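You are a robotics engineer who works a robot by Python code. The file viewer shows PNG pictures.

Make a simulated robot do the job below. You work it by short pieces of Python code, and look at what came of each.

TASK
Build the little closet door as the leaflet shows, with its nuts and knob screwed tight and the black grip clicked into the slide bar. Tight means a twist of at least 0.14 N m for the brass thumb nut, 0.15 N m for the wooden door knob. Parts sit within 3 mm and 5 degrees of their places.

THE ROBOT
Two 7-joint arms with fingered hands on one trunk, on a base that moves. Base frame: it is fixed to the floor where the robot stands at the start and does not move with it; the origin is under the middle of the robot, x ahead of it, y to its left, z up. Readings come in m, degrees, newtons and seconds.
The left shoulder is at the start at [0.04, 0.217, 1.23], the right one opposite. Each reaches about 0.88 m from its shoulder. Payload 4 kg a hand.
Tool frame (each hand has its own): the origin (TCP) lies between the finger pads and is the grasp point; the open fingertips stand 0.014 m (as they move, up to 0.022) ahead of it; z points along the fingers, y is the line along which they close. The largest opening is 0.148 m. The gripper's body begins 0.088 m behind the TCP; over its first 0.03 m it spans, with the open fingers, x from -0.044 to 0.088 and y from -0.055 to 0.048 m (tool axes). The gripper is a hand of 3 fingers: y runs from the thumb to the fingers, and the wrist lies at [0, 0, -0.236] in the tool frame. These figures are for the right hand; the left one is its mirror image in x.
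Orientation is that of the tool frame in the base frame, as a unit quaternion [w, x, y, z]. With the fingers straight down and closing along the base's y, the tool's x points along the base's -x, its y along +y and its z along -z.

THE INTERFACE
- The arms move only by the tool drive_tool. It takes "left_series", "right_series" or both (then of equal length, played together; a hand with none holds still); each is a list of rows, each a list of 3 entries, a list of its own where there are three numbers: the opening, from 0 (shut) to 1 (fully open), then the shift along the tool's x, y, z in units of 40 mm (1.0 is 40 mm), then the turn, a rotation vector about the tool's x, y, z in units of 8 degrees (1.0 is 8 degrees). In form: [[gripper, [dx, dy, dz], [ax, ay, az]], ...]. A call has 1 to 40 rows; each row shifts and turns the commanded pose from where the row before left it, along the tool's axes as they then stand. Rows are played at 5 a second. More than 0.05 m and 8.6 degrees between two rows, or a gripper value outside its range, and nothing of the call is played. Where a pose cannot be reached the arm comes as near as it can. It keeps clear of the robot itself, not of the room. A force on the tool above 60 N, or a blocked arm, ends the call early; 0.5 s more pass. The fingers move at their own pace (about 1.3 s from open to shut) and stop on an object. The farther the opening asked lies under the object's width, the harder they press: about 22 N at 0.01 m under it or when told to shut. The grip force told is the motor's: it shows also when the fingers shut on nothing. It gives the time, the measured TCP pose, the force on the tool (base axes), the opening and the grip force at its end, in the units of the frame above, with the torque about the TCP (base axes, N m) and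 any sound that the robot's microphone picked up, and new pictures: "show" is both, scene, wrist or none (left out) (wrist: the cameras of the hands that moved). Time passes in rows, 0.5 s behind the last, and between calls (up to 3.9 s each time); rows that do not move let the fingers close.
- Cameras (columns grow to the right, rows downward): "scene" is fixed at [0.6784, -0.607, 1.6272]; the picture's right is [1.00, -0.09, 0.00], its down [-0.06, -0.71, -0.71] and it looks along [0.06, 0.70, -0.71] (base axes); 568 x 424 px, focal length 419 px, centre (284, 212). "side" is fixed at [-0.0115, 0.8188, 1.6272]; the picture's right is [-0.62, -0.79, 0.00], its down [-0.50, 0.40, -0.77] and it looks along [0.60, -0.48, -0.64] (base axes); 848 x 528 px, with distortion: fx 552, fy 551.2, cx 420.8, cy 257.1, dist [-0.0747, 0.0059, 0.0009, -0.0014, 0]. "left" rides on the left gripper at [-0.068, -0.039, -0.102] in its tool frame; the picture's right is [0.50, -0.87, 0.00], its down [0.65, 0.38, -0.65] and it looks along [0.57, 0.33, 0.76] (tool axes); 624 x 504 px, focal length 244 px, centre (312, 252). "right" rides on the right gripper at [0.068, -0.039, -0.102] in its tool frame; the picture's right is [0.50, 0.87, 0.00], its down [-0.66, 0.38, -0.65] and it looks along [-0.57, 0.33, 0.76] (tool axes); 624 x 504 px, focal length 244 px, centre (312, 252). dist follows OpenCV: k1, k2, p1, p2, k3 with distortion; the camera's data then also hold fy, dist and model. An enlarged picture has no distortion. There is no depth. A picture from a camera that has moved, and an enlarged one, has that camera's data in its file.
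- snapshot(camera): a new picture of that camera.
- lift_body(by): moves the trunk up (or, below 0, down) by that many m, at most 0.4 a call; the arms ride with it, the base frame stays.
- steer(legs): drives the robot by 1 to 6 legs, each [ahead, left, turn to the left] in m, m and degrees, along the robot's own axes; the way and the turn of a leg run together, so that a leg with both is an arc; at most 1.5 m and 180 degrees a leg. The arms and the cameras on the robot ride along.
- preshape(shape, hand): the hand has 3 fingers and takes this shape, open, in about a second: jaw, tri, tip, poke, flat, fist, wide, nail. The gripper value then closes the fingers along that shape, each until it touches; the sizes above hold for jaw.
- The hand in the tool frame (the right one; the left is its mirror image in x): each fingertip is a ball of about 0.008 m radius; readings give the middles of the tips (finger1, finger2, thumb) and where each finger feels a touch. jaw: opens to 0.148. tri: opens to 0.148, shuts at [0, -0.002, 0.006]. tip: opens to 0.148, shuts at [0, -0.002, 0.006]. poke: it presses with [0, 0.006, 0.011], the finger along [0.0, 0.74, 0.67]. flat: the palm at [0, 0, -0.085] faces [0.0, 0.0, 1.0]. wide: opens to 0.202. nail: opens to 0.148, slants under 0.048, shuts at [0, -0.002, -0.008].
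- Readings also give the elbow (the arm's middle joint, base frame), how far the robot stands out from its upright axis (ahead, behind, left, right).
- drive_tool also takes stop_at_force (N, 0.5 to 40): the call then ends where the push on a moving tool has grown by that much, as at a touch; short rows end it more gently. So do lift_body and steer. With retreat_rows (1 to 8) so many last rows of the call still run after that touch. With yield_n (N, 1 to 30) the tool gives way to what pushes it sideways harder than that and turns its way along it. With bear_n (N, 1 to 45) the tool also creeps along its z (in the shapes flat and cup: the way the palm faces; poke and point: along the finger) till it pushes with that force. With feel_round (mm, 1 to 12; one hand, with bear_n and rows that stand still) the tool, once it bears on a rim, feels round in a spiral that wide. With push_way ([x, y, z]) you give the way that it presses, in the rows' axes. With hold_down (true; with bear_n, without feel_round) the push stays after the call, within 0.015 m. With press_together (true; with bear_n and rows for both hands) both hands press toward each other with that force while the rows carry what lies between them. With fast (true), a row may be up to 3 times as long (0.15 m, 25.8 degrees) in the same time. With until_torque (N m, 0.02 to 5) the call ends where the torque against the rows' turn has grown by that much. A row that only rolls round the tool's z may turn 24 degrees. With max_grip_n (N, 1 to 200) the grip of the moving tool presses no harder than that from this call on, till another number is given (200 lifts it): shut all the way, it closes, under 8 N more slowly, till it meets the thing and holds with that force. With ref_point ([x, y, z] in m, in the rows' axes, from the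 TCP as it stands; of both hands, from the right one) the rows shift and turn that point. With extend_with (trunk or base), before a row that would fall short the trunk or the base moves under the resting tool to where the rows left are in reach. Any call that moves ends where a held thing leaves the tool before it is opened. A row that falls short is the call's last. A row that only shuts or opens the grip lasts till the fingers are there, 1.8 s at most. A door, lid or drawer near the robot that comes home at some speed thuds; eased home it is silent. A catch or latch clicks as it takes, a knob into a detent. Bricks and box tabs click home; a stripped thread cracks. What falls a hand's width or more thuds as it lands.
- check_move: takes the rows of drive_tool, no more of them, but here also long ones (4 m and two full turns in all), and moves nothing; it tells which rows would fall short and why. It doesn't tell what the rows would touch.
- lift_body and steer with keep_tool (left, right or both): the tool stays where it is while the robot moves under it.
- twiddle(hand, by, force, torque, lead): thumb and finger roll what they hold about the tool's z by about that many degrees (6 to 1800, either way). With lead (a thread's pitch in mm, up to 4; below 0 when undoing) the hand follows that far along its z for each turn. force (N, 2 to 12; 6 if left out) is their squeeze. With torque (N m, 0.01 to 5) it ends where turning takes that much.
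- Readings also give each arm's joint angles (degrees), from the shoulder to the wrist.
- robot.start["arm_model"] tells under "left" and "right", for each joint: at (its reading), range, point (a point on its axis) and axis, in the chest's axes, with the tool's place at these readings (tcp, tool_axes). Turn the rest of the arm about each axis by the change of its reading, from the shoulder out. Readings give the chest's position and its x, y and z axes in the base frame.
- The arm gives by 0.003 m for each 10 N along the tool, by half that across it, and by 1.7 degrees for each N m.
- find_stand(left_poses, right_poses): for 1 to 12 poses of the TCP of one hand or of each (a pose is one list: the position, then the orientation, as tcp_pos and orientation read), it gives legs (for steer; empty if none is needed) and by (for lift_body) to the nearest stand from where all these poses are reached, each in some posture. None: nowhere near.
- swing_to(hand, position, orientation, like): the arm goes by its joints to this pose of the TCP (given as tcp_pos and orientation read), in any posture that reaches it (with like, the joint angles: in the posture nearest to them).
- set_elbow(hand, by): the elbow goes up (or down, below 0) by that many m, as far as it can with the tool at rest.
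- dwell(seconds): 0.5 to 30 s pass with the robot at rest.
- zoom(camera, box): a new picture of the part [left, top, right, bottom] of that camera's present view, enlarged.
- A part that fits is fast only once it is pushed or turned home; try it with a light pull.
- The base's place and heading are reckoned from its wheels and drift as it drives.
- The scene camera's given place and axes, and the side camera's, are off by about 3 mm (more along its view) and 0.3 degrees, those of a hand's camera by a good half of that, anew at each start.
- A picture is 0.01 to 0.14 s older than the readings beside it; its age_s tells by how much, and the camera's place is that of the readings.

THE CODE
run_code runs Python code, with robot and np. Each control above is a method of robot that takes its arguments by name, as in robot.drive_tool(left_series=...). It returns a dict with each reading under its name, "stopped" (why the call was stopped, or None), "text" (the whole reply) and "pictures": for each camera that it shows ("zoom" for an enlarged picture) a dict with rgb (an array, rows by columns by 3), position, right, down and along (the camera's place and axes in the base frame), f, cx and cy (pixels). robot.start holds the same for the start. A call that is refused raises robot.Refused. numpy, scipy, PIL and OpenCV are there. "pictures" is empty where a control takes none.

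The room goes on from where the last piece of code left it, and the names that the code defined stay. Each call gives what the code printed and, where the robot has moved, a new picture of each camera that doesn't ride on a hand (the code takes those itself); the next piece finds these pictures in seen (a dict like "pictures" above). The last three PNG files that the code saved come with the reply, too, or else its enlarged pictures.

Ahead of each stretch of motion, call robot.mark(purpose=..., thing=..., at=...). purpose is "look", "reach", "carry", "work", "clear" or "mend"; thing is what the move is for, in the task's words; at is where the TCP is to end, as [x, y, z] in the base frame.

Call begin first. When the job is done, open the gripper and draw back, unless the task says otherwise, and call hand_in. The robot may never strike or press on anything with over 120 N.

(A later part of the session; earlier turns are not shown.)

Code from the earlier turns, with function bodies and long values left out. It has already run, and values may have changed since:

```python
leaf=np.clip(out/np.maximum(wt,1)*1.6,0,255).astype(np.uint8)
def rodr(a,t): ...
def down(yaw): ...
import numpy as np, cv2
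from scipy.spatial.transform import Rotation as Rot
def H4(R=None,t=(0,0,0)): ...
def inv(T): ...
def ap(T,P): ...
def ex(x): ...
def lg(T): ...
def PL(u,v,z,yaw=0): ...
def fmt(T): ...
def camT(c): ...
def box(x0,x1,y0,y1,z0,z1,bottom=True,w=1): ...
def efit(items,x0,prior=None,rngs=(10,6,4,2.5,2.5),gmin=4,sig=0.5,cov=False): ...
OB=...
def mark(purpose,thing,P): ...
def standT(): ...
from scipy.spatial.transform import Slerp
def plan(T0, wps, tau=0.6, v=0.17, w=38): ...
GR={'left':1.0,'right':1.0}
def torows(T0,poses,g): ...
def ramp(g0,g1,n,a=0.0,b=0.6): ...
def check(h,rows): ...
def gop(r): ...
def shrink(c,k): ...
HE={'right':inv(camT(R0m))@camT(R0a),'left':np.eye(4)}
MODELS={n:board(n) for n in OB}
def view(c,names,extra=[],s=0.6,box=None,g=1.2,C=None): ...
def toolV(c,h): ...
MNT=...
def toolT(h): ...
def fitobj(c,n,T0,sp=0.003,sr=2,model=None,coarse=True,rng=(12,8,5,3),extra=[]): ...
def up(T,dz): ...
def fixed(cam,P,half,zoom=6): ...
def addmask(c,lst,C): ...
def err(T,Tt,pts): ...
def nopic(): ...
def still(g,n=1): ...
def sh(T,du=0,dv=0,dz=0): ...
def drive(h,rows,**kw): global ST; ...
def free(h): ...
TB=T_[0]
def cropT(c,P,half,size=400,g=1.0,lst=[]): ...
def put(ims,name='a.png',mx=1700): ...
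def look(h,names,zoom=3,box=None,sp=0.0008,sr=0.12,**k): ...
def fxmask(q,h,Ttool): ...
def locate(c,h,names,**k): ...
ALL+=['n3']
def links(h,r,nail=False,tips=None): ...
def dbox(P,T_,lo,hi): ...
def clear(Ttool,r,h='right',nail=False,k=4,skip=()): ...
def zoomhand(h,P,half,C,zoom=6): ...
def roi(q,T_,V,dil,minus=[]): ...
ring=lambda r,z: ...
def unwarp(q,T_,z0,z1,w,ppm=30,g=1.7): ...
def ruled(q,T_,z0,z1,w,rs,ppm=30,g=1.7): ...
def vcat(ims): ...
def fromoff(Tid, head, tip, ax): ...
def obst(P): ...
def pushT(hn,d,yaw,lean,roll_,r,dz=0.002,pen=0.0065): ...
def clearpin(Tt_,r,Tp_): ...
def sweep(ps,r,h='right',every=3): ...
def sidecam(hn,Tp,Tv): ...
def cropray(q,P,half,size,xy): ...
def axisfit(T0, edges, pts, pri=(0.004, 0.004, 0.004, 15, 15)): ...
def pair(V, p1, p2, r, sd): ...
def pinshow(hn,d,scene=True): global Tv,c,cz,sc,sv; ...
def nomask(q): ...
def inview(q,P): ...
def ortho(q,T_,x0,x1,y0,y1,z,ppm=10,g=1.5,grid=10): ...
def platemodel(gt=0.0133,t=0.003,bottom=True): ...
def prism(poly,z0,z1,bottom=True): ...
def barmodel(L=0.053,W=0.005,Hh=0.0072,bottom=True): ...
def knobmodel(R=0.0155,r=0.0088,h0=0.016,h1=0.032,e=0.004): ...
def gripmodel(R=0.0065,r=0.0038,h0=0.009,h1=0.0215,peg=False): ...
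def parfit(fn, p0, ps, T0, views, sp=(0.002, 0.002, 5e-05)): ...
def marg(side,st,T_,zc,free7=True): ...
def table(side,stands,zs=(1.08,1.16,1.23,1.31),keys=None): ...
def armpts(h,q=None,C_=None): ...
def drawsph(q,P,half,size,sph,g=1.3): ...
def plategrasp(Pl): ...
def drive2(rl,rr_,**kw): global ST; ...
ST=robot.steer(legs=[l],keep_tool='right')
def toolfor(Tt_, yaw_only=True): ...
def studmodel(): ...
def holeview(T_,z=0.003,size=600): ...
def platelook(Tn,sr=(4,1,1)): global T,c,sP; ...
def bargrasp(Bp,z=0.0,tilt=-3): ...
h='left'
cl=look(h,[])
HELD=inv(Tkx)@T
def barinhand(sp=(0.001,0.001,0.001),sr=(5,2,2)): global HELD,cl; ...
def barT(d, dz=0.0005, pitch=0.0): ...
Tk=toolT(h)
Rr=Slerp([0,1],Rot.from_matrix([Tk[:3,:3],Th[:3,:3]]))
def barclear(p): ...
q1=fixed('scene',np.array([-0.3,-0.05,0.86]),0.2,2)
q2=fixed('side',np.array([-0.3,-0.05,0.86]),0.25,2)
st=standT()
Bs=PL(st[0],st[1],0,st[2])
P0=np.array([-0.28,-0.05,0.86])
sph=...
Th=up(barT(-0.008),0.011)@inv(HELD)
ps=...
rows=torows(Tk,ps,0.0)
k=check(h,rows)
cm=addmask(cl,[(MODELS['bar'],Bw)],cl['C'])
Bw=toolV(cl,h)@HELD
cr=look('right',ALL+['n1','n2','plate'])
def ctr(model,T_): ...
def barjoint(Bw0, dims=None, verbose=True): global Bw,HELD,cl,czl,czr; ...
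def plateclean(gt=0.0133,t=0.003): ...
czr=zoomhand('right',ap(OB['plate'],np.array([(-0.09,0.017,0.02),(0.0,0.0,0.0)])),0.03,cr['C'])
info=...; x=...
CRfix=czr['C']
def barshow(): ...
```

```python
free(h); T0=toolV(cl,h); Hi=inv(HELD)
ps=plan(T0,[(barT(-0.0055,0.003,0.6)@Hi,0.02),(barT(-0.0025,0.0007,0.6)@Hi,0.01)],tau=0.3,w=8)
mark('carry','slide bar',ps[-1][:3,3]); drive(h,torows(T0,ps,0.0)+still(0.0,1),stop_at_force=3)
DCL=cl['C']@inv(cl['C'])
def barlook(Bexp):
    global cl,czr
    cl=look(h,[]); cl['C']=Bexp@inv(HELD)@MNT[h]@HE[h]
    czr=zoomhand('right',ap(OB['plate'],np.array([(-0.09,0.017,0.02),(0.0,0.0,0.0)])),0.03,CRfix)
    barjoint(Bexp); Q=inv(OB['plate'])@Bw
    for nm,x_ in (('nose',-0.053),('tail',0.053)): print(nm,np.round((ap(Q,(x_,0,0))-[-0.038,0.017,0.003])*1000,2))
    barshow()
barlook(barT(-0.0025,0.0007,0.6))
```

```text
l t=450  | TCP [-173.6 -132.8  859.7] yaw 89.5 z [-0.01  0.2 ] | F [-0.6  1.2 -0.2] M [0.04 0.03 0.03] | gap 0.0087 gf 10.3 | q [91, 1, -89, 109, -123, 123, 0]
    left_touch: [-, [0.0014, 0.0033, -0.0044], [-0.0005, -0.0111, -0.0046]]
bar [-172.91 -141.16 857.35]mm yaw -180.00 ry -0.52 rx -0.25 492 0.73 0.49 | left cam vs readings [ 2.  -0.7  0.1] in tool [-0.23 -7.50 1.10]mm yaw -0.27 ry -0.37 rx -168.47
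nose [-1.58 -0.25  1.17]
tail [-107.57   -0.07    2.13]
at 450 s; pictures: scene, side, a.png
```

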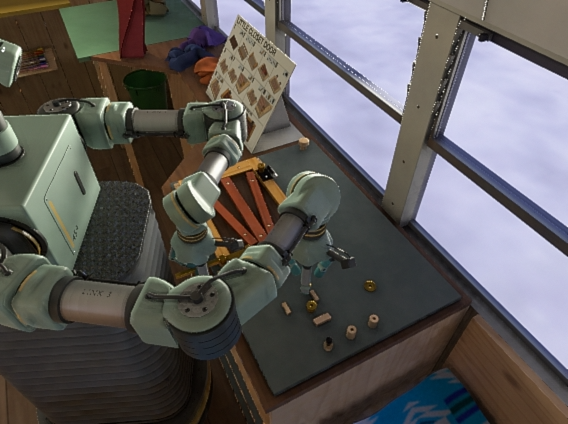

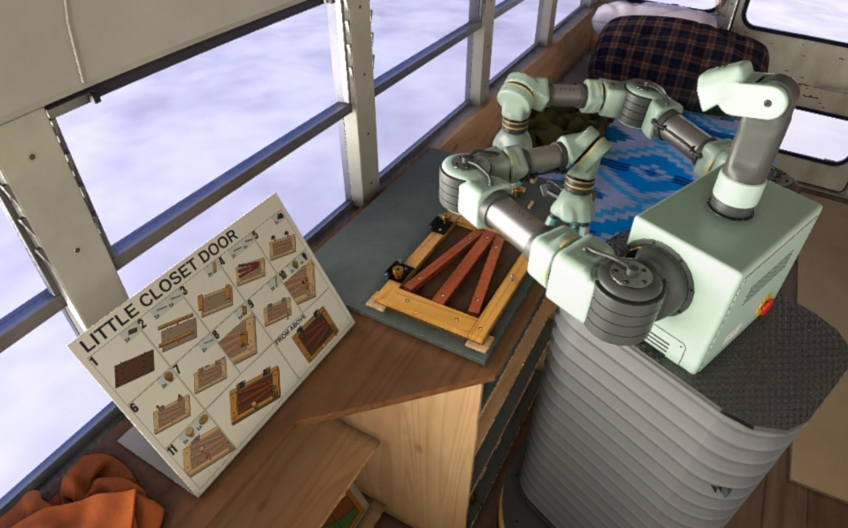

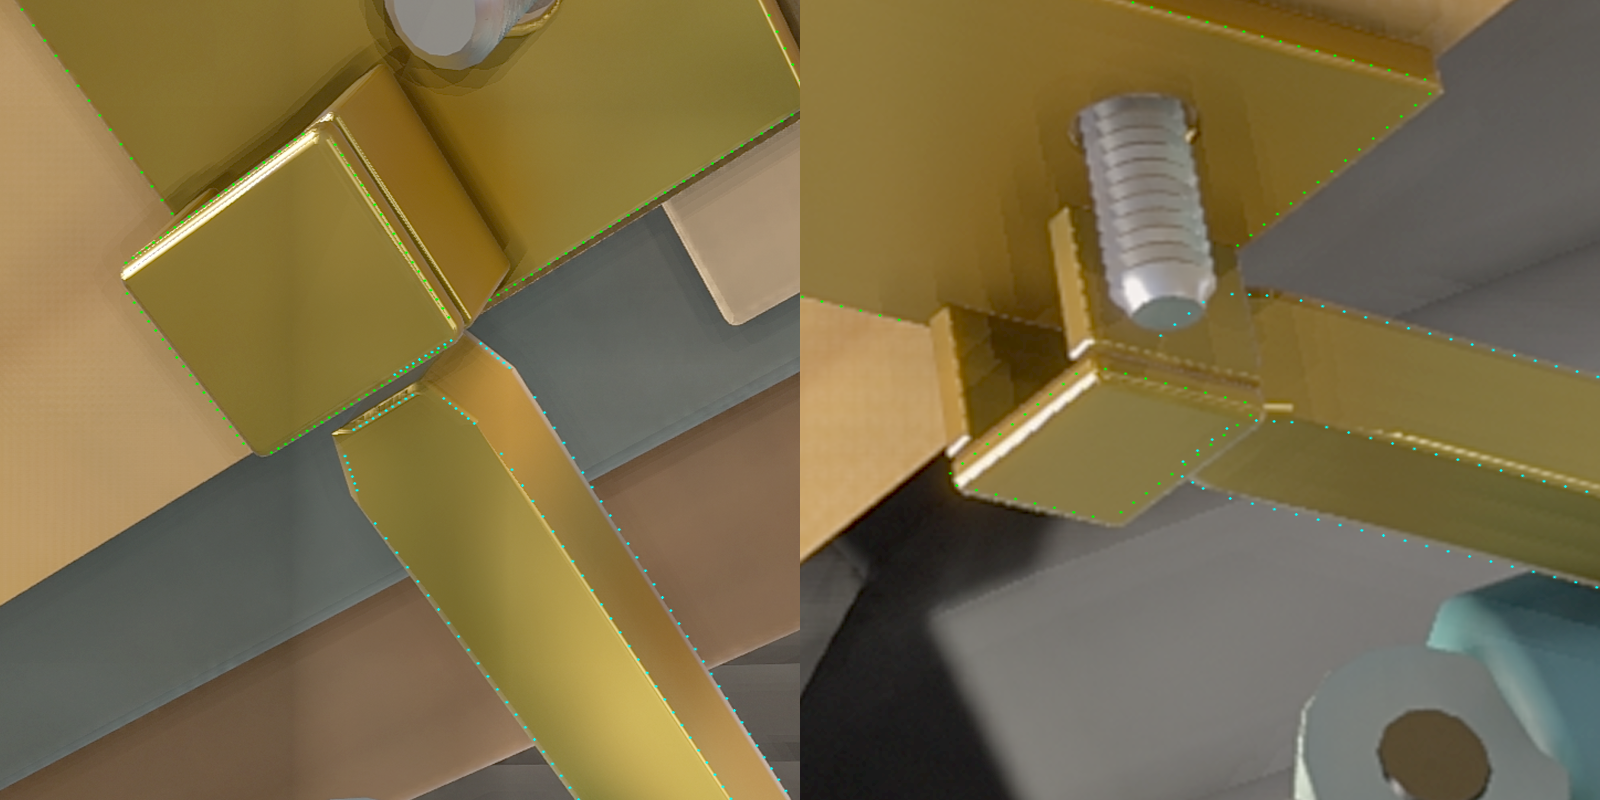

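```python
free(h); T0=toolV(cl,h); B0=Bw.copy()
A=sh(T0,0.0008,0.0002,-0.0005); B=sh(T0,0.0011,0.0002,-0.0011); C1_=sh(T0,0.006,0.0002,-0.0012)
Hi=inv(HELD); C2_=barT(0.013,0.0002,0.2)@Hi; C3_=barT(0.025,0.0002,0.1)@Hi
ps=[A,B]+plan(B,[(C1_,0.006),(C2_,0.012),(C3_,0.016)],tau=0.2,w=5)
mark('work','slide bar',C3_[:3,3]); k0=toolT(h); drive(h,torows(T0,ps,0.0),stop_at_force=3)
mv=toolT(h)[:3,3]-k0[:3,3]; print('moved',np.round(mv*1000,1)); barlook(PL(*mv)@B0)
```

```text
l t=454  | TCP [-146.5 -133.1  858.1] yaw 89.7 z [-0.01  0.2 ] | F [-1.6  0.3  0.2] M [ 0.01 -0.01 -0.06] | gap 0.0086 gf 10.0 | q [92, 3, -90, 107, -123, 122, -4]
    left_touch: [-, -, [0.0011, -0.0112, -0.005]]
moved [27.3  1.5 -0.6]
bar [-146.43 -140.81 855.28]mm yaw 179.19 ry 2.06 rx 0.95 431 0.73 0.4 | left cam vs readings [ 1.  -1.7 -1.2] in tool [-0.24 -7.63 1.18]mm yaw 0.08 ry -2.49 rx -167.38
nose [24.86 -0.7   1.48]
tail [-81.05   0.98  -2.33]
at 454 s; pictures: scene, side, a.png
```

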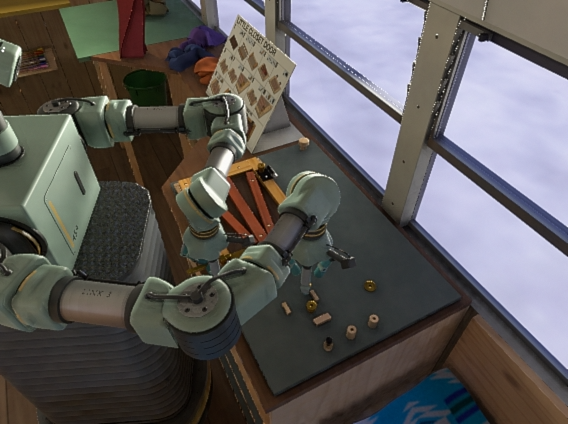

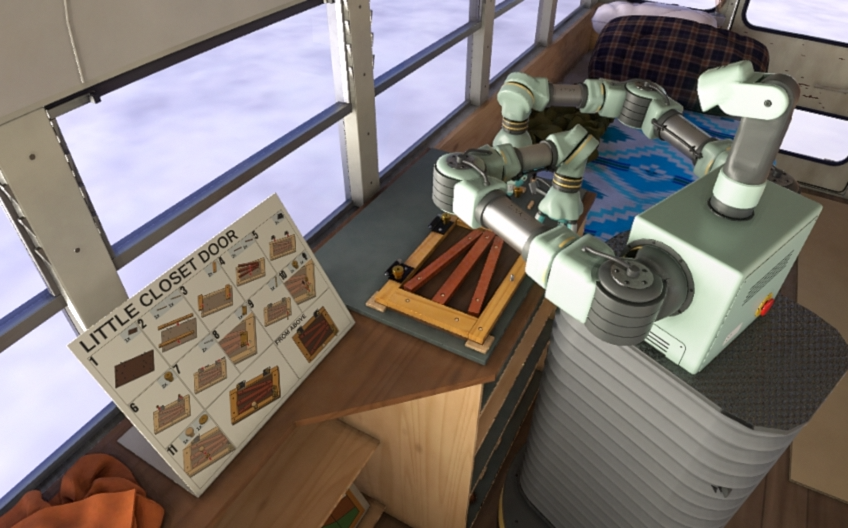

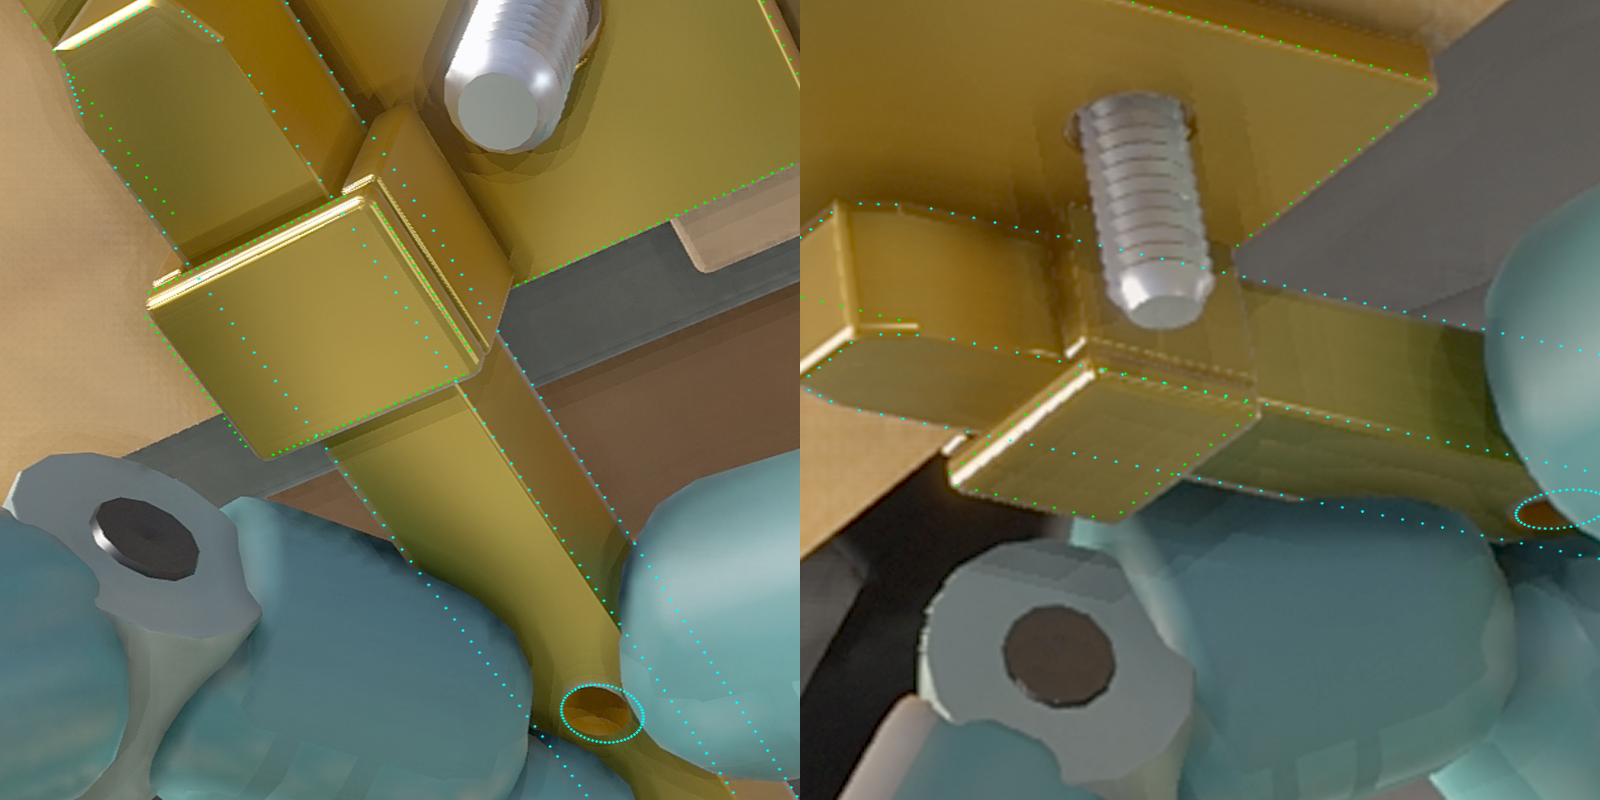

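```python
mark('clear','slide bar',toolT(h)[:3,3]); g=gop(0.021)
drive(h,[[gop(0.016),[0,0,0],[0,0,0]],[g,[0,0,0],[0,0,0]]],max_grip_n=200); print(ST[h+'_fingertips'])
def barfree(Bexp,sr=(2,3,2)):
    # the bar lying free, from both hand cameras
    global cl,czr,Bw
    cl=look(h,[]); C0=TLV@inv(KL)@toolT(h)@MNT[h]@HE[h]
    m1=addmask(cl,[(MODELS['bar'],Bexp)],C0); m2=addmask(m1,[(MODELS['plate'],OB['plate'])],C0); x=np.zeros(6)
    for k_,rn in ((3,(10,6,4,3)),(1,(6,4,2.5,2.5))):
        f=lambda q: shrink(q,k_) if k_>1 else q
        x,info=efit([(f(m1),MODELS[n],(lambda x,n=n: inv(C0@ex(x))@OB[n])) for n in ('plate','sA3','sR2')]+[(f(m2),MODELS[n],(lambda x,n=n: inv(C0@ex(x))@OB[n])) for n in ('stA','r2','b2')],x,lambda x: np.r_[x[:3]/0.001,x[3:]/np.radians(0.1)],rn)
    cl['C']=C0@ex(x); print('left cam shift',np.round((cl['C']-C0)[:3,3]*1000,2),info['n'],info['inl'])
    czr=zoomhand('right',ap(OB['plate'],np.array([(-0.125,0.017,0.01),(0.05,0.0,0.0)])),0.03,CRfix)
    hid=lambda q: addmask(q,[([p for p in box(x0,x0+.012,.009,.025,.003,.0133)],OB['plate']) for x0 in (-.038,.026)]+[(MODELS[s_],OB[s_]) for s_ in ('sA3','sR2')],q['C'])
    Bw=fitobj(hid(cl),'bar',Bexp,0.002,sr,extra=[hid(fxmask(dict(czr),h,toolV(cl,h)))]); Q=inv(OB['plate'])@Bw
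    for nm,x_ in (('nose',-0.053),('tail',0.053)): print(nm,np.round((ap(Q,(x_,0,0))-[-0.038,0.017,0.003])*1000,2))
    P=ap(Bw,(0,0,0.004)); put([cropT(nomask(cl),P,0.07,800,1.8,[(MODELS['plate'],OB['plate']),(MODELS['bar'],Bw)]),cropT(czr,P,0.07,800,1.8,[(MODELS['plate'],OB['plate']),(MODELS['bar'],Bw)])])
TLV=toolV(cl,h); KL=toolT(h)
barfree(Bw)
```

```text
l t=455  | TCP [-146.3 -133.   857.9] yaw 89.7 z [-0.01  0.2 ] | F [ 0.3  1.1 -1.4] M [-0.01  0.   -0.01] | gap 0.0261 gf 0.0 | q [92, 3, -90, 107, -123, 122, -4]
[[-0.0181, 0.0101, -0.0084], [0.0192, 0.0104, -0.0077], [0.0001, -0.0214, -0.0072]]
left cam shift [ 0.1   0.37 -0.49] 419 0.59
bar [-145.35 -139.44 854.96]mm yaw 177.95 ry 3.05 rx 1.58 n 218 inl 0.72 med 0.6 sd [0.06 0.07 0.05] [0.36 0.11 0.1 ]
nose [25.87 -0.48  2.08]
tail [-79.9    3.49  -3.56]
at 455 s; pictures: scene, side, a.png
```

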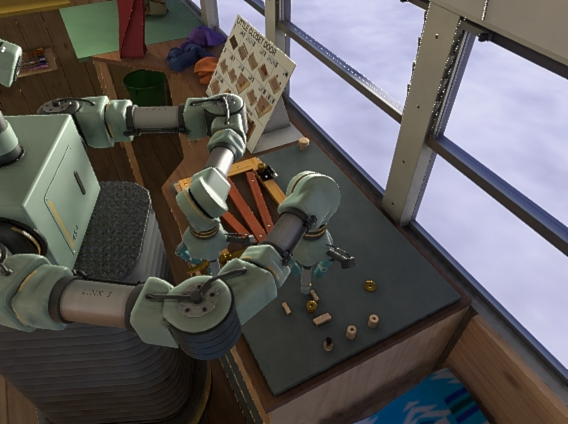

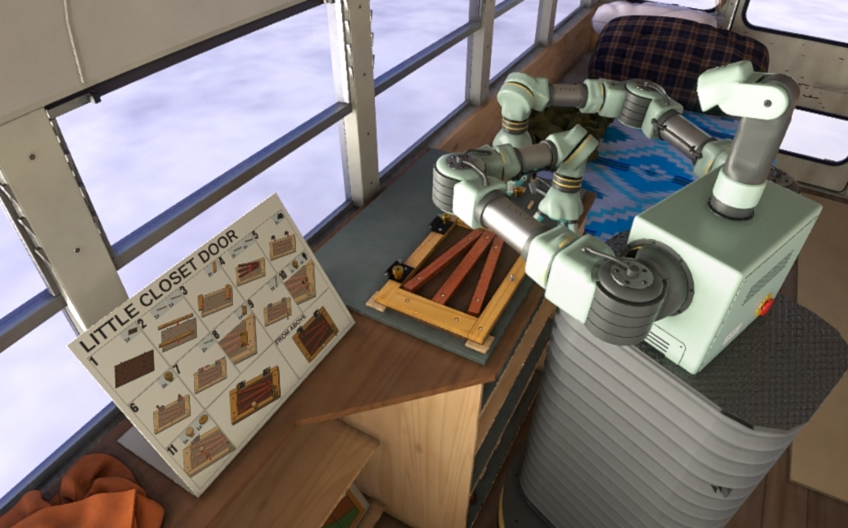

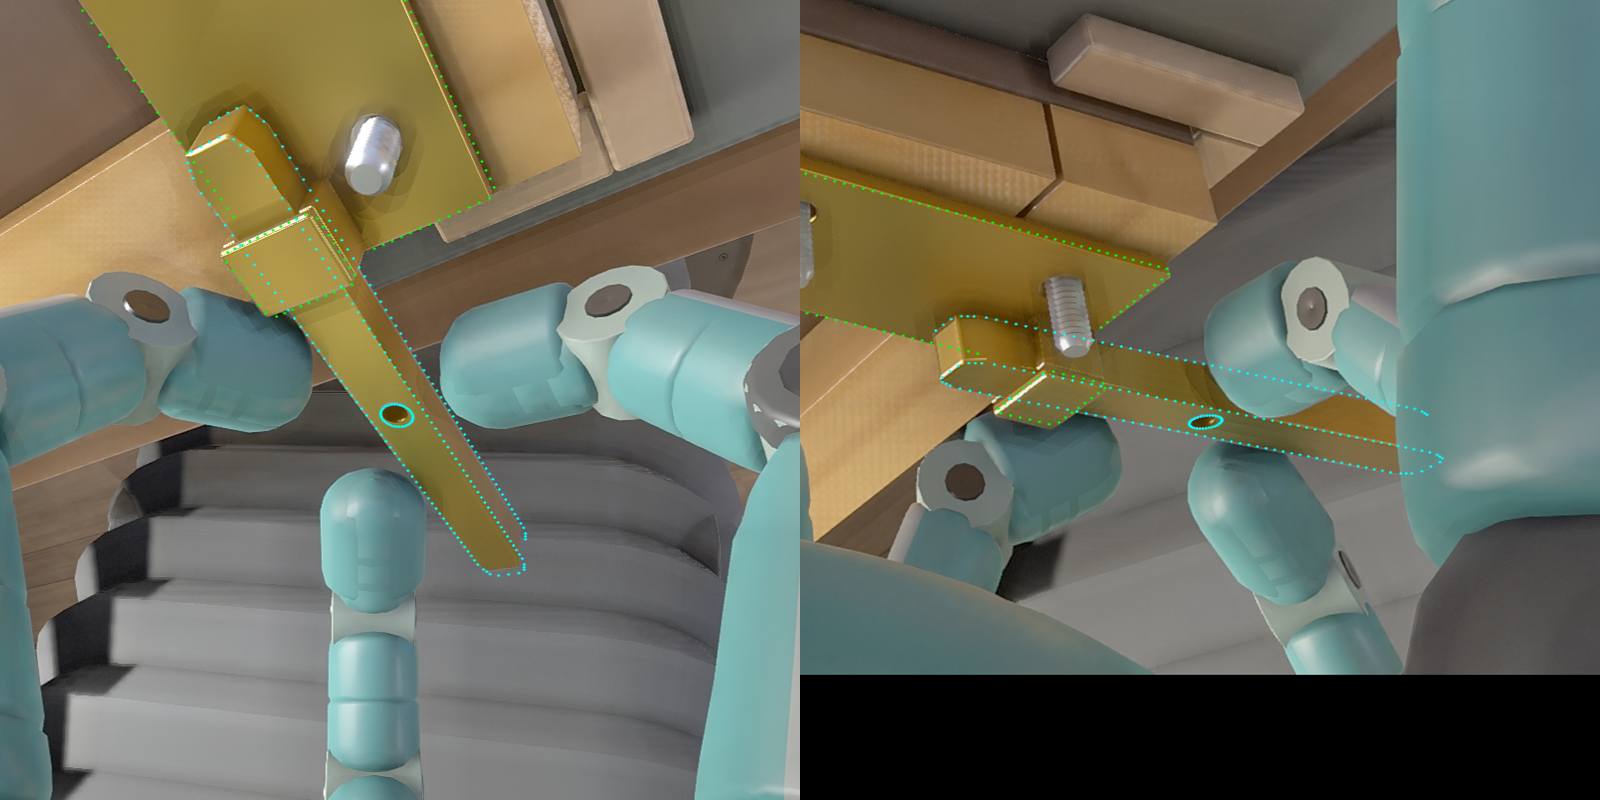

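```python
RP=0.066; f2=np.array([0.866*RP,0.5*RP,0.0057])
def pusher(P,lean=6):
    R=rodr(np.array([0,1.,0]),np.radians(-lean))@down(120); return H4(R,np.array(P)-R@f2)
tail=ap(Bw,(0.053,0,0.0037)); print(tail); Tq=pusher(tail+[-0.015,0,0]); print(fmt(Tq),Tq[:3,2],np.round(ap(Tq,np.array([[-.866*RP,.5*RP,.0057],f2,[0,-RP,.0057]])),4))
free(h); T0=toolV(cl,h); Rr=Slerp([0,1],Rot.from_matrix([T0[:3,:3],Tq[:3,:3]]))
W1=up(T0,0.014); W2=H4(Rr(0.5).as_matrix(),(T0[:3,3]+Tq[:3,3])/2+[0,0,0.026]); W3=up(Tq,0.014)
ps=plan(T0,[(W1,0.05),(W2,0.05),(W3,0.05),(Tq,0.035)],tau=0.4,w=25); n=len(ps); gs=ramp(g,gop(RP),n,0.2,0.62); rows=torows(T0,ps,gs); k=check(h,rows)
for p,g_ in zip(ps,gs):
    r_=0.008+g_*0.074; L_=links(h,r_,nail=r_<0.03); P=ap(p,L_[:,:3]); 
    print('r %.3f'%r_,'bar %.1f'%((dbox(P,Bw,(-.053,-.005,0),(.053,.005,.0075))-L_[:,3]).min()*1000),'guide %.1f'%((dbox(P,OB['plate'],(-.038,.009,0),(-.026,.025,.0133))-L_[:,3]).min()*1000),clear(p,r_,h,nail=r_<0.03,k=1,skip=('panel',)))
assert 'every row is in reach' in k['text']
nopic()
```

```text
[-0.1984 -0.1374  0.8558]
[-148.40 -137.44 868.40]mm yaw -149.86 ry 5.19 rx -176.99 [ 0.1045  0.     -0.9945] [[-0.115  -0.0803  0.8662]
 [-0.2134 -0.1374  0.8558]
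 [-0.115  -0.1946  0.8662]]
check: every row is in reach
left fingertips at the last pose, as now bent (base frame): [[0.559, 0.015, 0.879], [0.536, -0.014, 0.876], [0.573, -0.018, 0.879]]
r 0.021 bar 3.5 guide 4.4 [('stA', 11.3)]
r 0.021 bar 5.6 guide 8.3 [('stA', 17.5)]
r 0.024 bar 12.5 guide 13.7 [('stA', 24.1)]
r 0.033 bar 10.9 guide 13.0 [('stA', 15.9)]
r 0.041 bar 14.2 guide 21.2 [('stA', 21.0)]
r 0.049 bar 15.9 guide 29.6 [('stA', 21.7)]
r 0.057 bar 14.4 guide 36.2 [('stA', 22.5)]
r 0.066 bar 14.0 guide 41.7 [('stA', 24.4)]
r 0.066 bar 11.7 guide 40.9 [('stA', 22.2)]
r 0.066 bar 9.1 guide 39.5 [('stA', 18.2)]
r 0.066 bar 7.0 guide 38.2 [('stA', 12.4)]
r 0.066 bar 6.6 guide 37.4 [('stA', 7.6)]
r 0.066 bar 6.5 guide 37.1 [('stA', 5.9)]
at 455 s; pictures: scene, side, z.png
```

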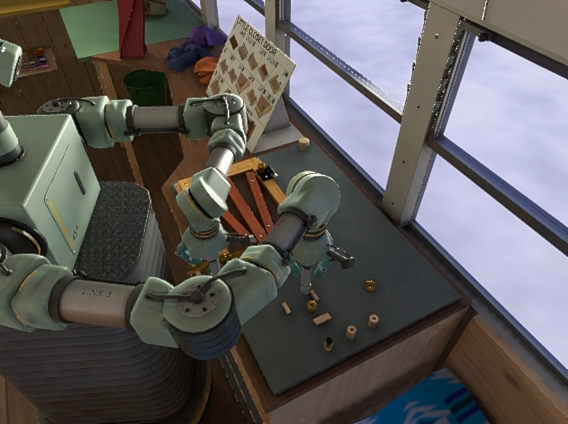

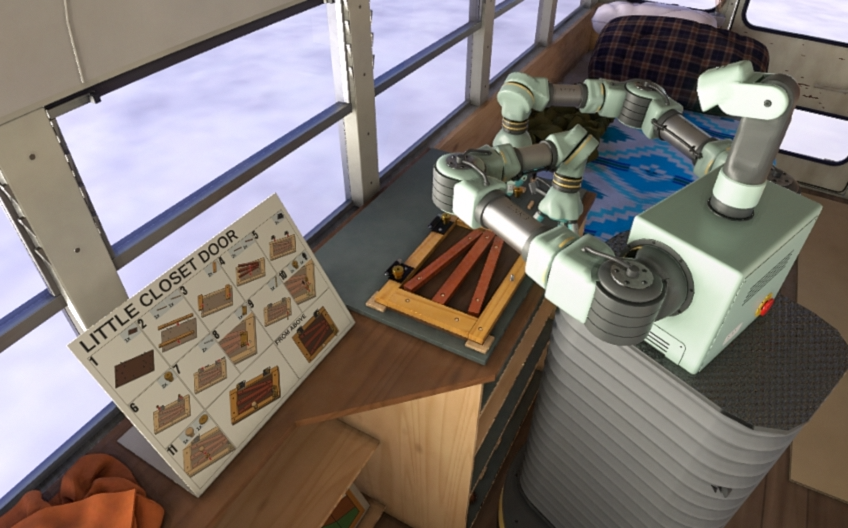

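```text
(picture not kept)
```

```python
gs=np.maximum(gs,gop(0.026)); rows=still(gop(0.026),1)+torows(T0,ps,gs)
mark('reach','slide bar',Tq[:3,3]); drive(h,rows); print(ST[h+'_fingertips'])
barfree(Bw); Tv=toolV(cl,h); tail=ap(Bw,(0.053,0,0.0037)); print('finger 2 from tail',np.round((ap(Tv,np.array(ST[h+'_fingertips'][1]))-tail)*1000,1),'tool',fmt(inv(Tq)@Tv))
```

```text
l t=459  | TCP [-148.3 -136.1  868.6] yaw 120.2 z [0.1 0. ] | F [0.4 0.1 0.2] M [-0.02 -0.01  0.01] | gap 0.1143 gf 0.0 | q [88, 6, -84, 119, -137, 125, 32]
[[-0.0568, 0.0326, 0.0064], [0.0572, 0.0325, 0.0063], [0.0001, -0.0661, 0.0059]]
left cam shift [ 0.02  0.59 -0.29] 194 0.57
bar [-145.56 -139.22 854.68]mm yaw 177.72 ry 3.32 rx 0.91 n 182 inl 0.79 med 0.28 sd [0.05 0.07 0.04] [0.55 0.09 0.04]
nose [25.65 -0.47  2.05]
tail [-80.08   3.92  -4.08]
finger 2 from tail [-14.9  -1.5  -0.7] tool [0.47 0.04 0.62]mm yaw -0.51 ry -0.33 rx -0.67
at 459 s; pictures: scene, side, a.png
```

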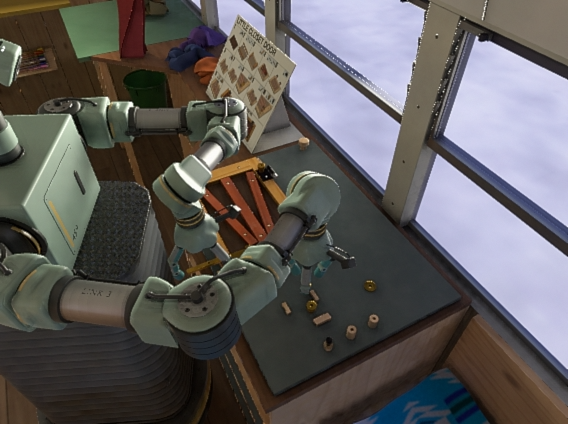

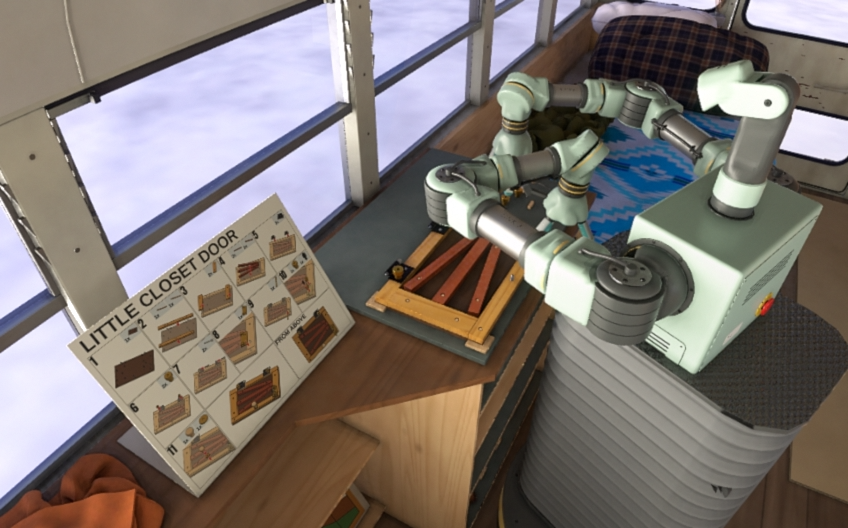

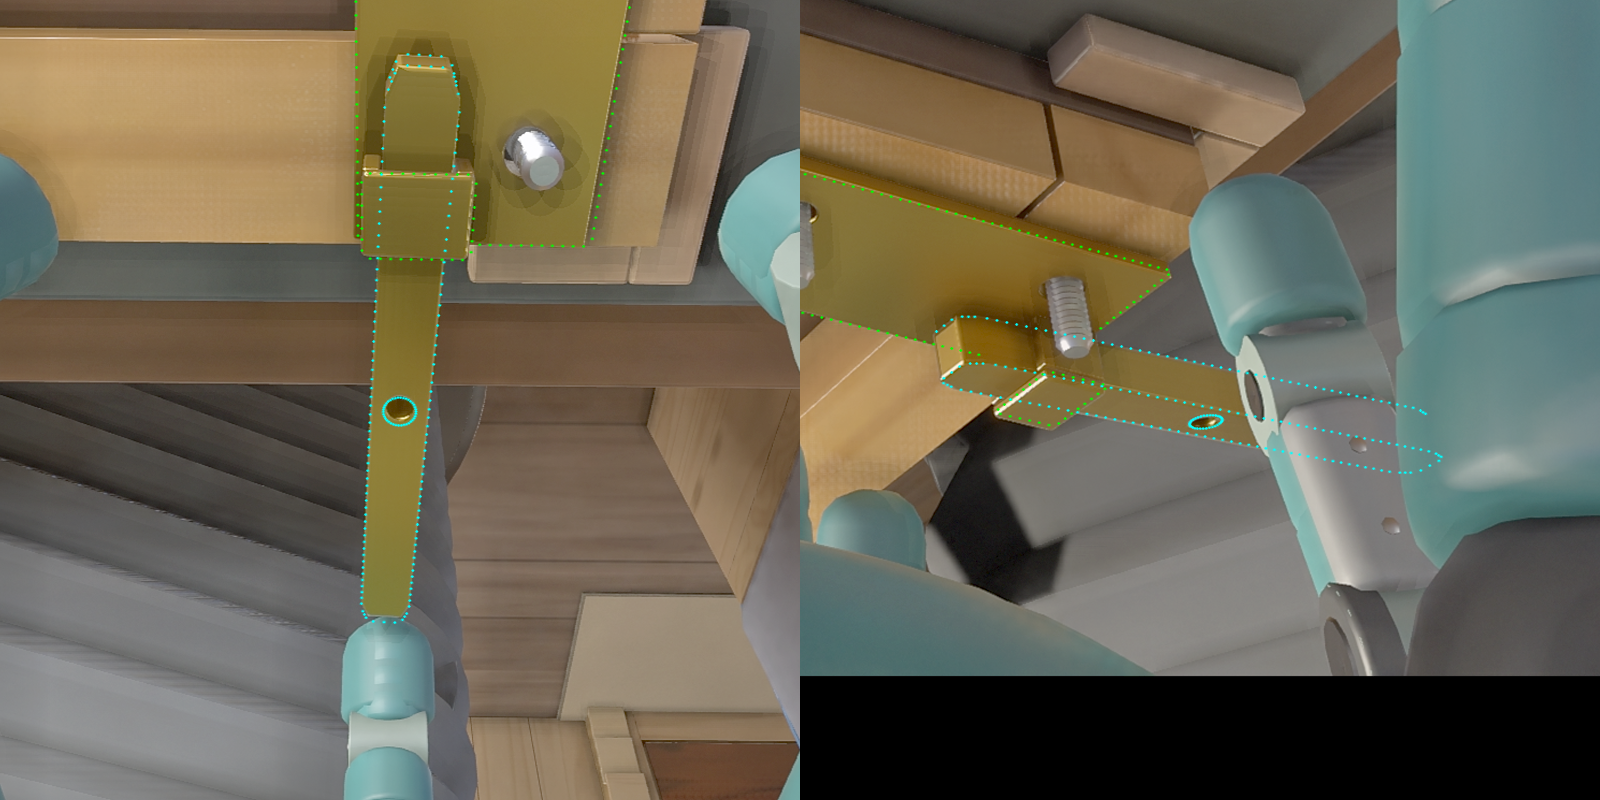

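```python
free(h); T0=Tv; g=GR[h]
ps=plan(T0,[(sh(T0,0.007,0.0005,0),0.015),(sh(T0,0.030,-0.0030,0.0040),0.02),(sh(T0,0.041,-0.0033,0.0046),0.018)],tau=0.3)
mark('work','slide bar',ps[-1][:3,3]); drive(h,torows(T0,ps,g),stop_at_force=4); print(ST[h+'_fingertips'])
TLV=Tv; KL=KL if False else None
Bexp=barT(0.059,0.0,0.0)
TLV=ps[-1]; KL=toolT(h)
barfree(Bexp,sr=(1,1,1.5)); Tv=toolV(cl,h); tail=ap(Bw,(0.053,0,0.0037)); print('finger 2 from tail',np.round((ap(Tv,np.array(ST[h+'_fingertips'][1]))-tail)*1000,1))
```

```text
l t=462  | TCP [-108.3 -139.5  873.3] yaw 120.2 z [0.1 0. ] | F [ 0.4 -0.6 -0.3] M [0.02 0.   0.  ] | gap 0.1162 gf 0.0 | q [90, 9, -85, 113, -135, 122, 25]
[[-0.0568, 0.0326, 0.0064], [0.0572, 0.0325, 0.0063], [0.0001, -0.0661, 0.0059]]
left cam shift [ 0.69 -0.87  0.34] 388 0.53
bar [-111.72 -140.36 855.95]mm yaw -179.52 ry -0.12 rx -1.33 n 130 inl 0.79 med 0.28 sd [0.08 0.07 0.05] [0.46 0.09 0.05]
nose [59.62  0.88  0.13]
tail [-46.38   0.18   0.36]
finger 2 from tail [-7.  -1.3 -0.4]
at 462 s; pictures: scene, side, a.png
```

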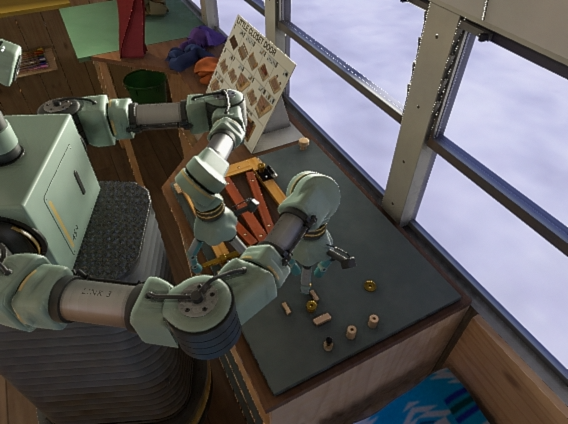

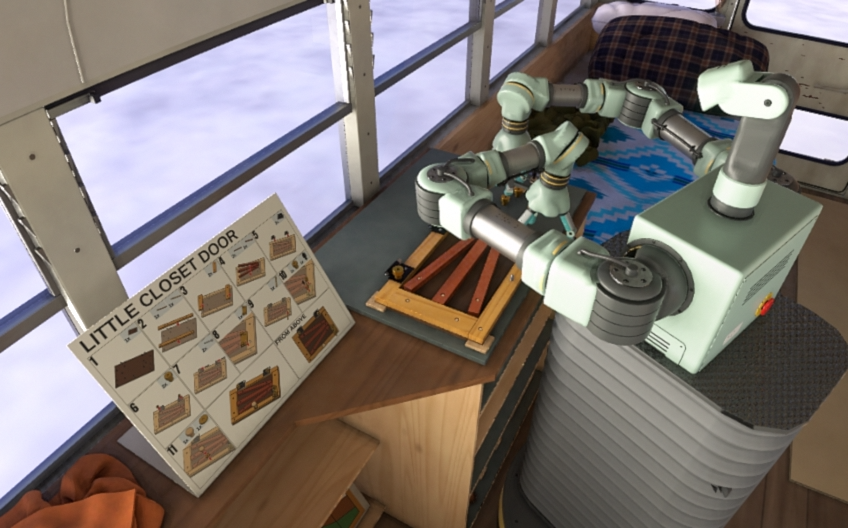

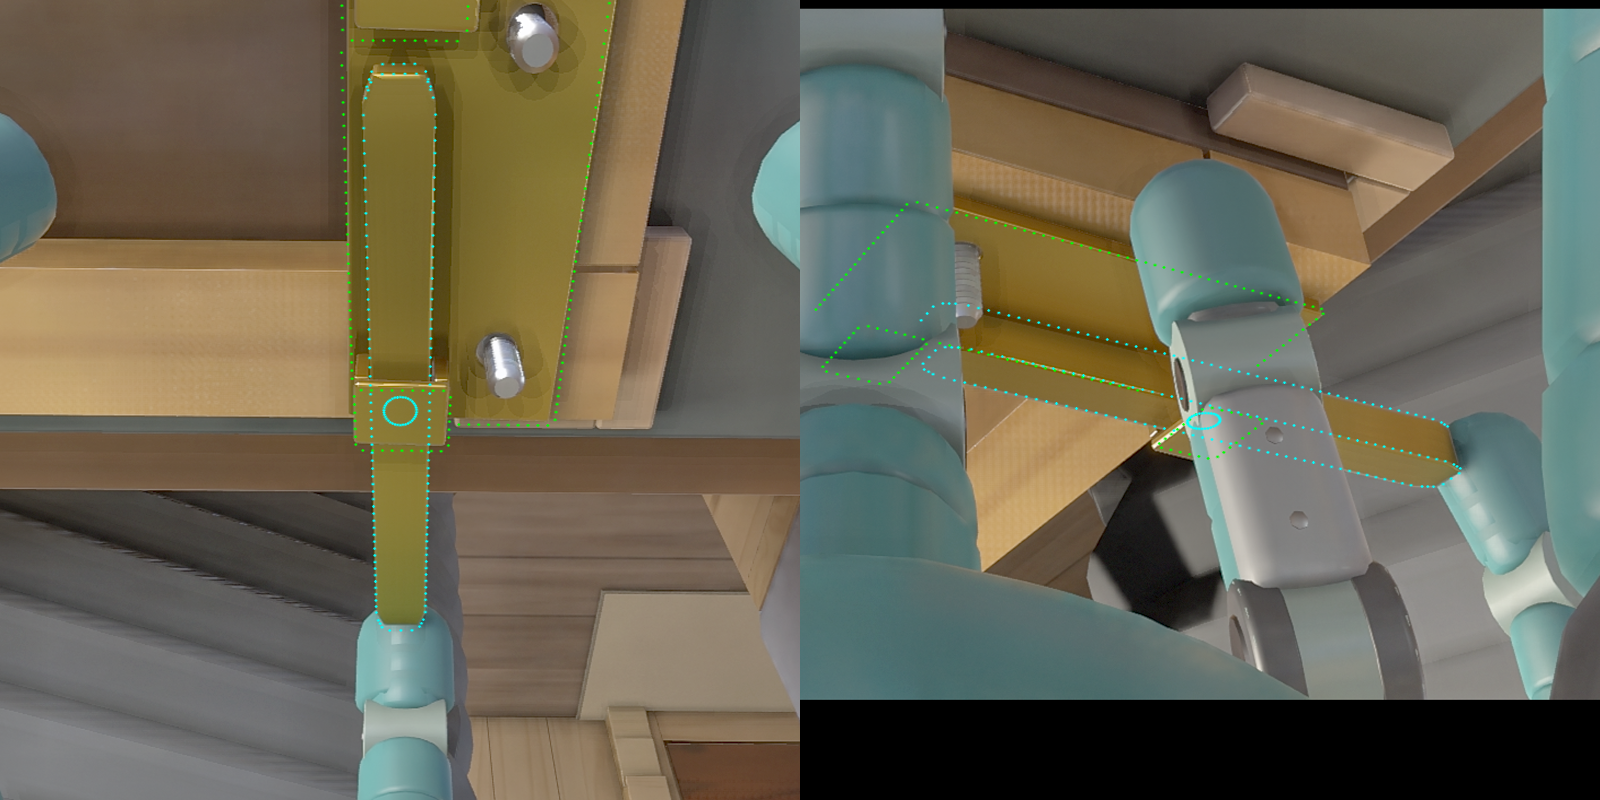

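```python
def relfit():
    # plate in the left camera, then the bar in the plate's frame
    global Bw,cl
    m1=addmask(cl,[(MODELS['bar'],Bw)],cl['C']); 
    gd=box(-.038,-.026,.009,.025,.003,.0133,bottom=False)
    Pn=fitobj(m1,'plate',OB['plate'],(0.002,0.002,0.002),(0.1,0.1,1.5),coarse=True)
    cl['C']=OB['plate']@inv(Pn)@cl['C']; Bw=OB['plate']@inv(Pn)@Bw; Q=inv(OB['plate'])@Bw
    B0=OB['plate']@PL(Q[0,3],Q[1,3],0.003,np.degrees(np.arctan2(Q[1,0],Q[0,0])))
    hid=addmask(cl,[([p for p in box(x0,x0+.012,.009,.025,.003,.0133)],OB['plate']) for x0 in (-.038,.026)],cl['C'])
    Bw=fitobj(hid,'bar',B0,(0.002,0.002,0.0001),(0.1,0.1,1.5)); Q=inv(OB['plate'])@Bw
    for nm,x_ in (('nose',-0.053),('middle',0),('tail',0.053)): print(nm,np.round((ap(Q,(x_,0,0))-[0,0.017,0.003])*1000,2))
    put([cropT(nomask(cl),ap(OB['plate'],(0,0.012,0.008)),0.06,900,1.8,[(MODELS['plate'],OB['plate']),(MODELS['bar'],Bw)])])
MODELS['bar']=barmodel(L=0.0523,Hh=0.0075); relfit()
```

```text
plate [-79.50 -157.94 852.59]mm yaw -1.57 ry -0.03 rx 0.01 n 120 inl 0.82 med 0.2 sd [0.03 0.03 0.13] [0.09 0.09 0.05]
bar [-112.38 -141.34 855.73]mm yaw -177.86 ry 0.01 rx -0.00 n 79 inl 0.91 med 0.38 sd [0.08 0.03 0.1 ] [0.1  0.1  0.05]
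nose [20.93  1.44  0.03]
middle [-32.04  -0.45   0.03]
tail [-85.    -2.34   0.02]
at 462 s; pictures: a.png
```

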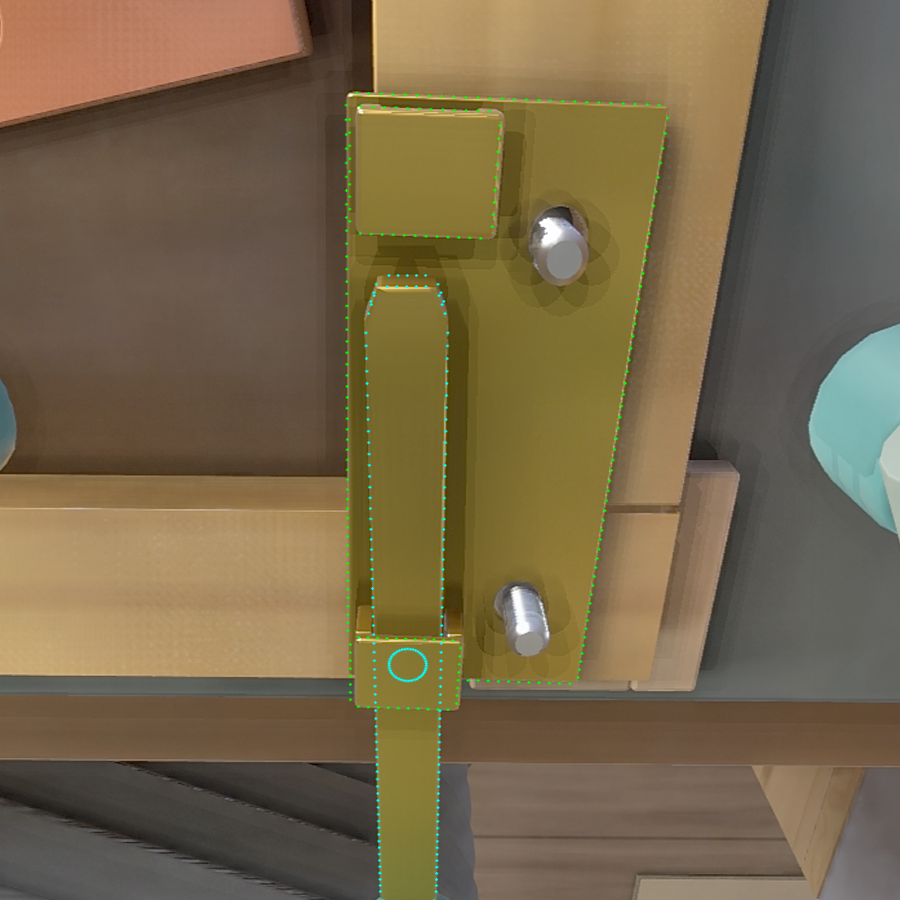

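```python
free(h); T0=toolT(h); k0=T0.copy()
ps=plan(T0,[(sh(T0,0.004,0.0016,0.0002),0.008),(sh(T0,0.012,0.0016,0.0004),0.01),(sh(T0,0.0305,0.0012,0.0003),0.018)],tau=0.3)
mark('work','slide bar',ps[-1][:3,3]); drive(h,torows(T0,ps,g),stop_at_force=4); mv=toolT(h)[:3,3]-k0[:3,3]; print('moved',np.round(mv*1000,1))
Cprev=cl['C']; cl=look(h,[]); cl['C']=PL(*mv)@Cprev; Bw=OB['plate']@PL(-0.032+mv[0],0.017,0.003,180.5); relfit()
```

```text
l t=465  | TCP [ -77.3 -138.4  873.9] yaw 120.2 z [0.1 0. ] | F [-0.1  0.7  0. ] M [ 0.01  0.02 -0.01] | gap 0.1162 gf 0.1 | q [90, 12, -84, 110, -136, 122, 19]
moved [29.4  2.9  0.3]
plate [-81.24 -157.96 850.85]mm yaw -0.01 ry 0.03 rx 0.04 n 101 inl 0.68 med 0.28 sd [0.08 0.04 0.17] [0.1  0.09 0.07]
bar [-82.36 -140.96 855.71]mm yaw 179.87 ry 0.00 rx 0.00 n 77 inl 0.82 med 0.65 sd [0.08 0.04 0.09] [0.1  0.1  0.08]
nose [50.98 -0.34  0.01]
middle [-2.02 -0.13  0.01]
tail [-55.02   0.08   0.01]
at 465 s; pictures: scene, side, a.png
```

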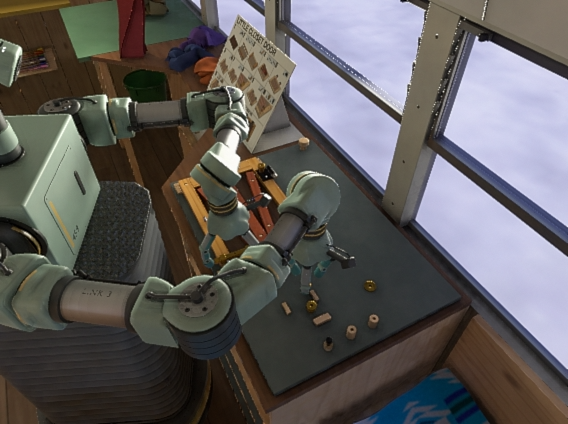

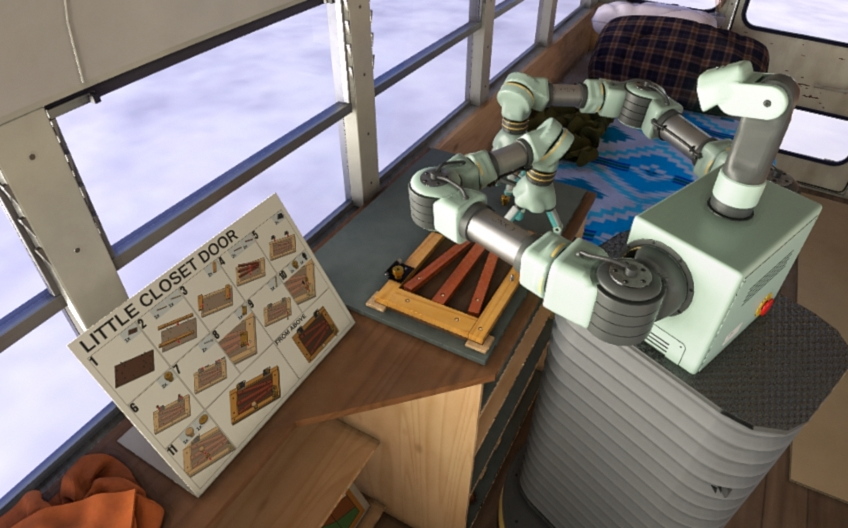

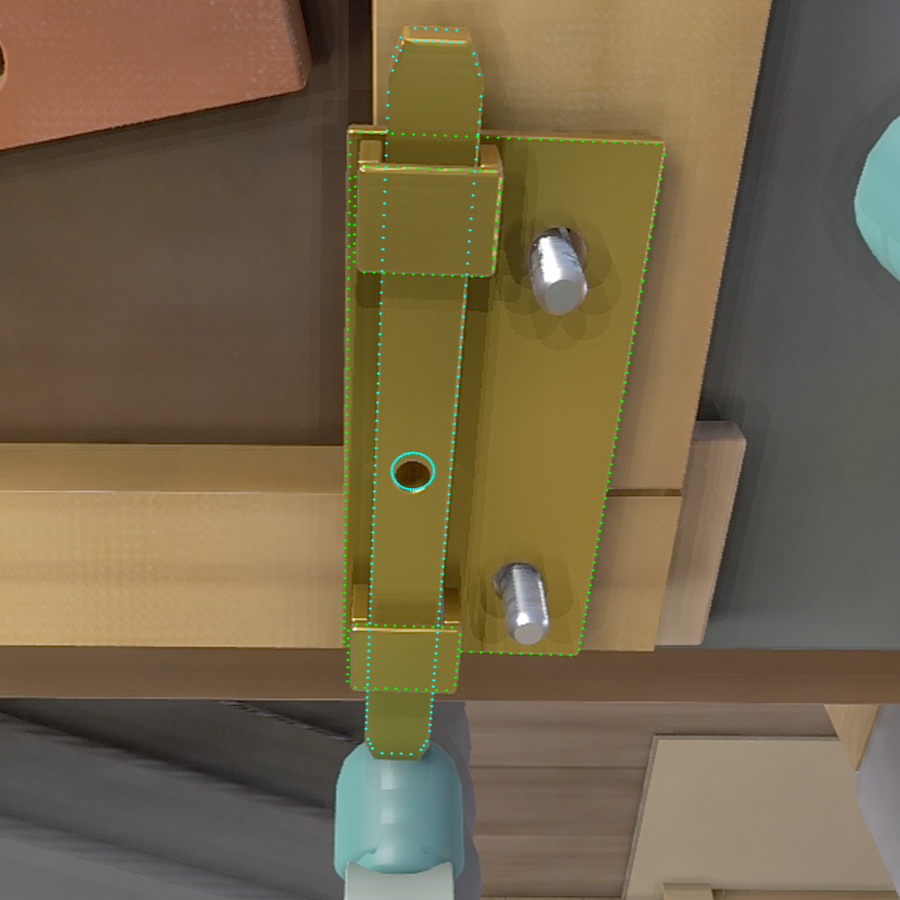

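```python
k_=2200/1500
x0,y0,x1,y1=[int(a*k_) for a in (1270,1000,1370,1130)]
im=cv2.resize(leaf[y0:y1,x0:x1],None,fx=6,fy=6,interpolation=cv2.INTER_CUBIC); im=(255*(im/255.)**(1/1.6)).astype(np.uint8)
x0b,y0b,x1b,y1b=[int(a*k_) for a in (1355,455,1462,530)]
im2=cv2.resize(leaf[y0b:y1b,x0b:x1b],None,fx=6,fy=6,interpolation=cv2.INTER_CUBIC); im2=(255*(im2/255.)**(1/2.4)).astype(np.uint8)
put([im,np.pad(im2,((0,im.shape[0]-im2.shape[0]),(0,0),(0,0)))],mx=1900)
```

```text
at 465 s; pictures: a.png
```

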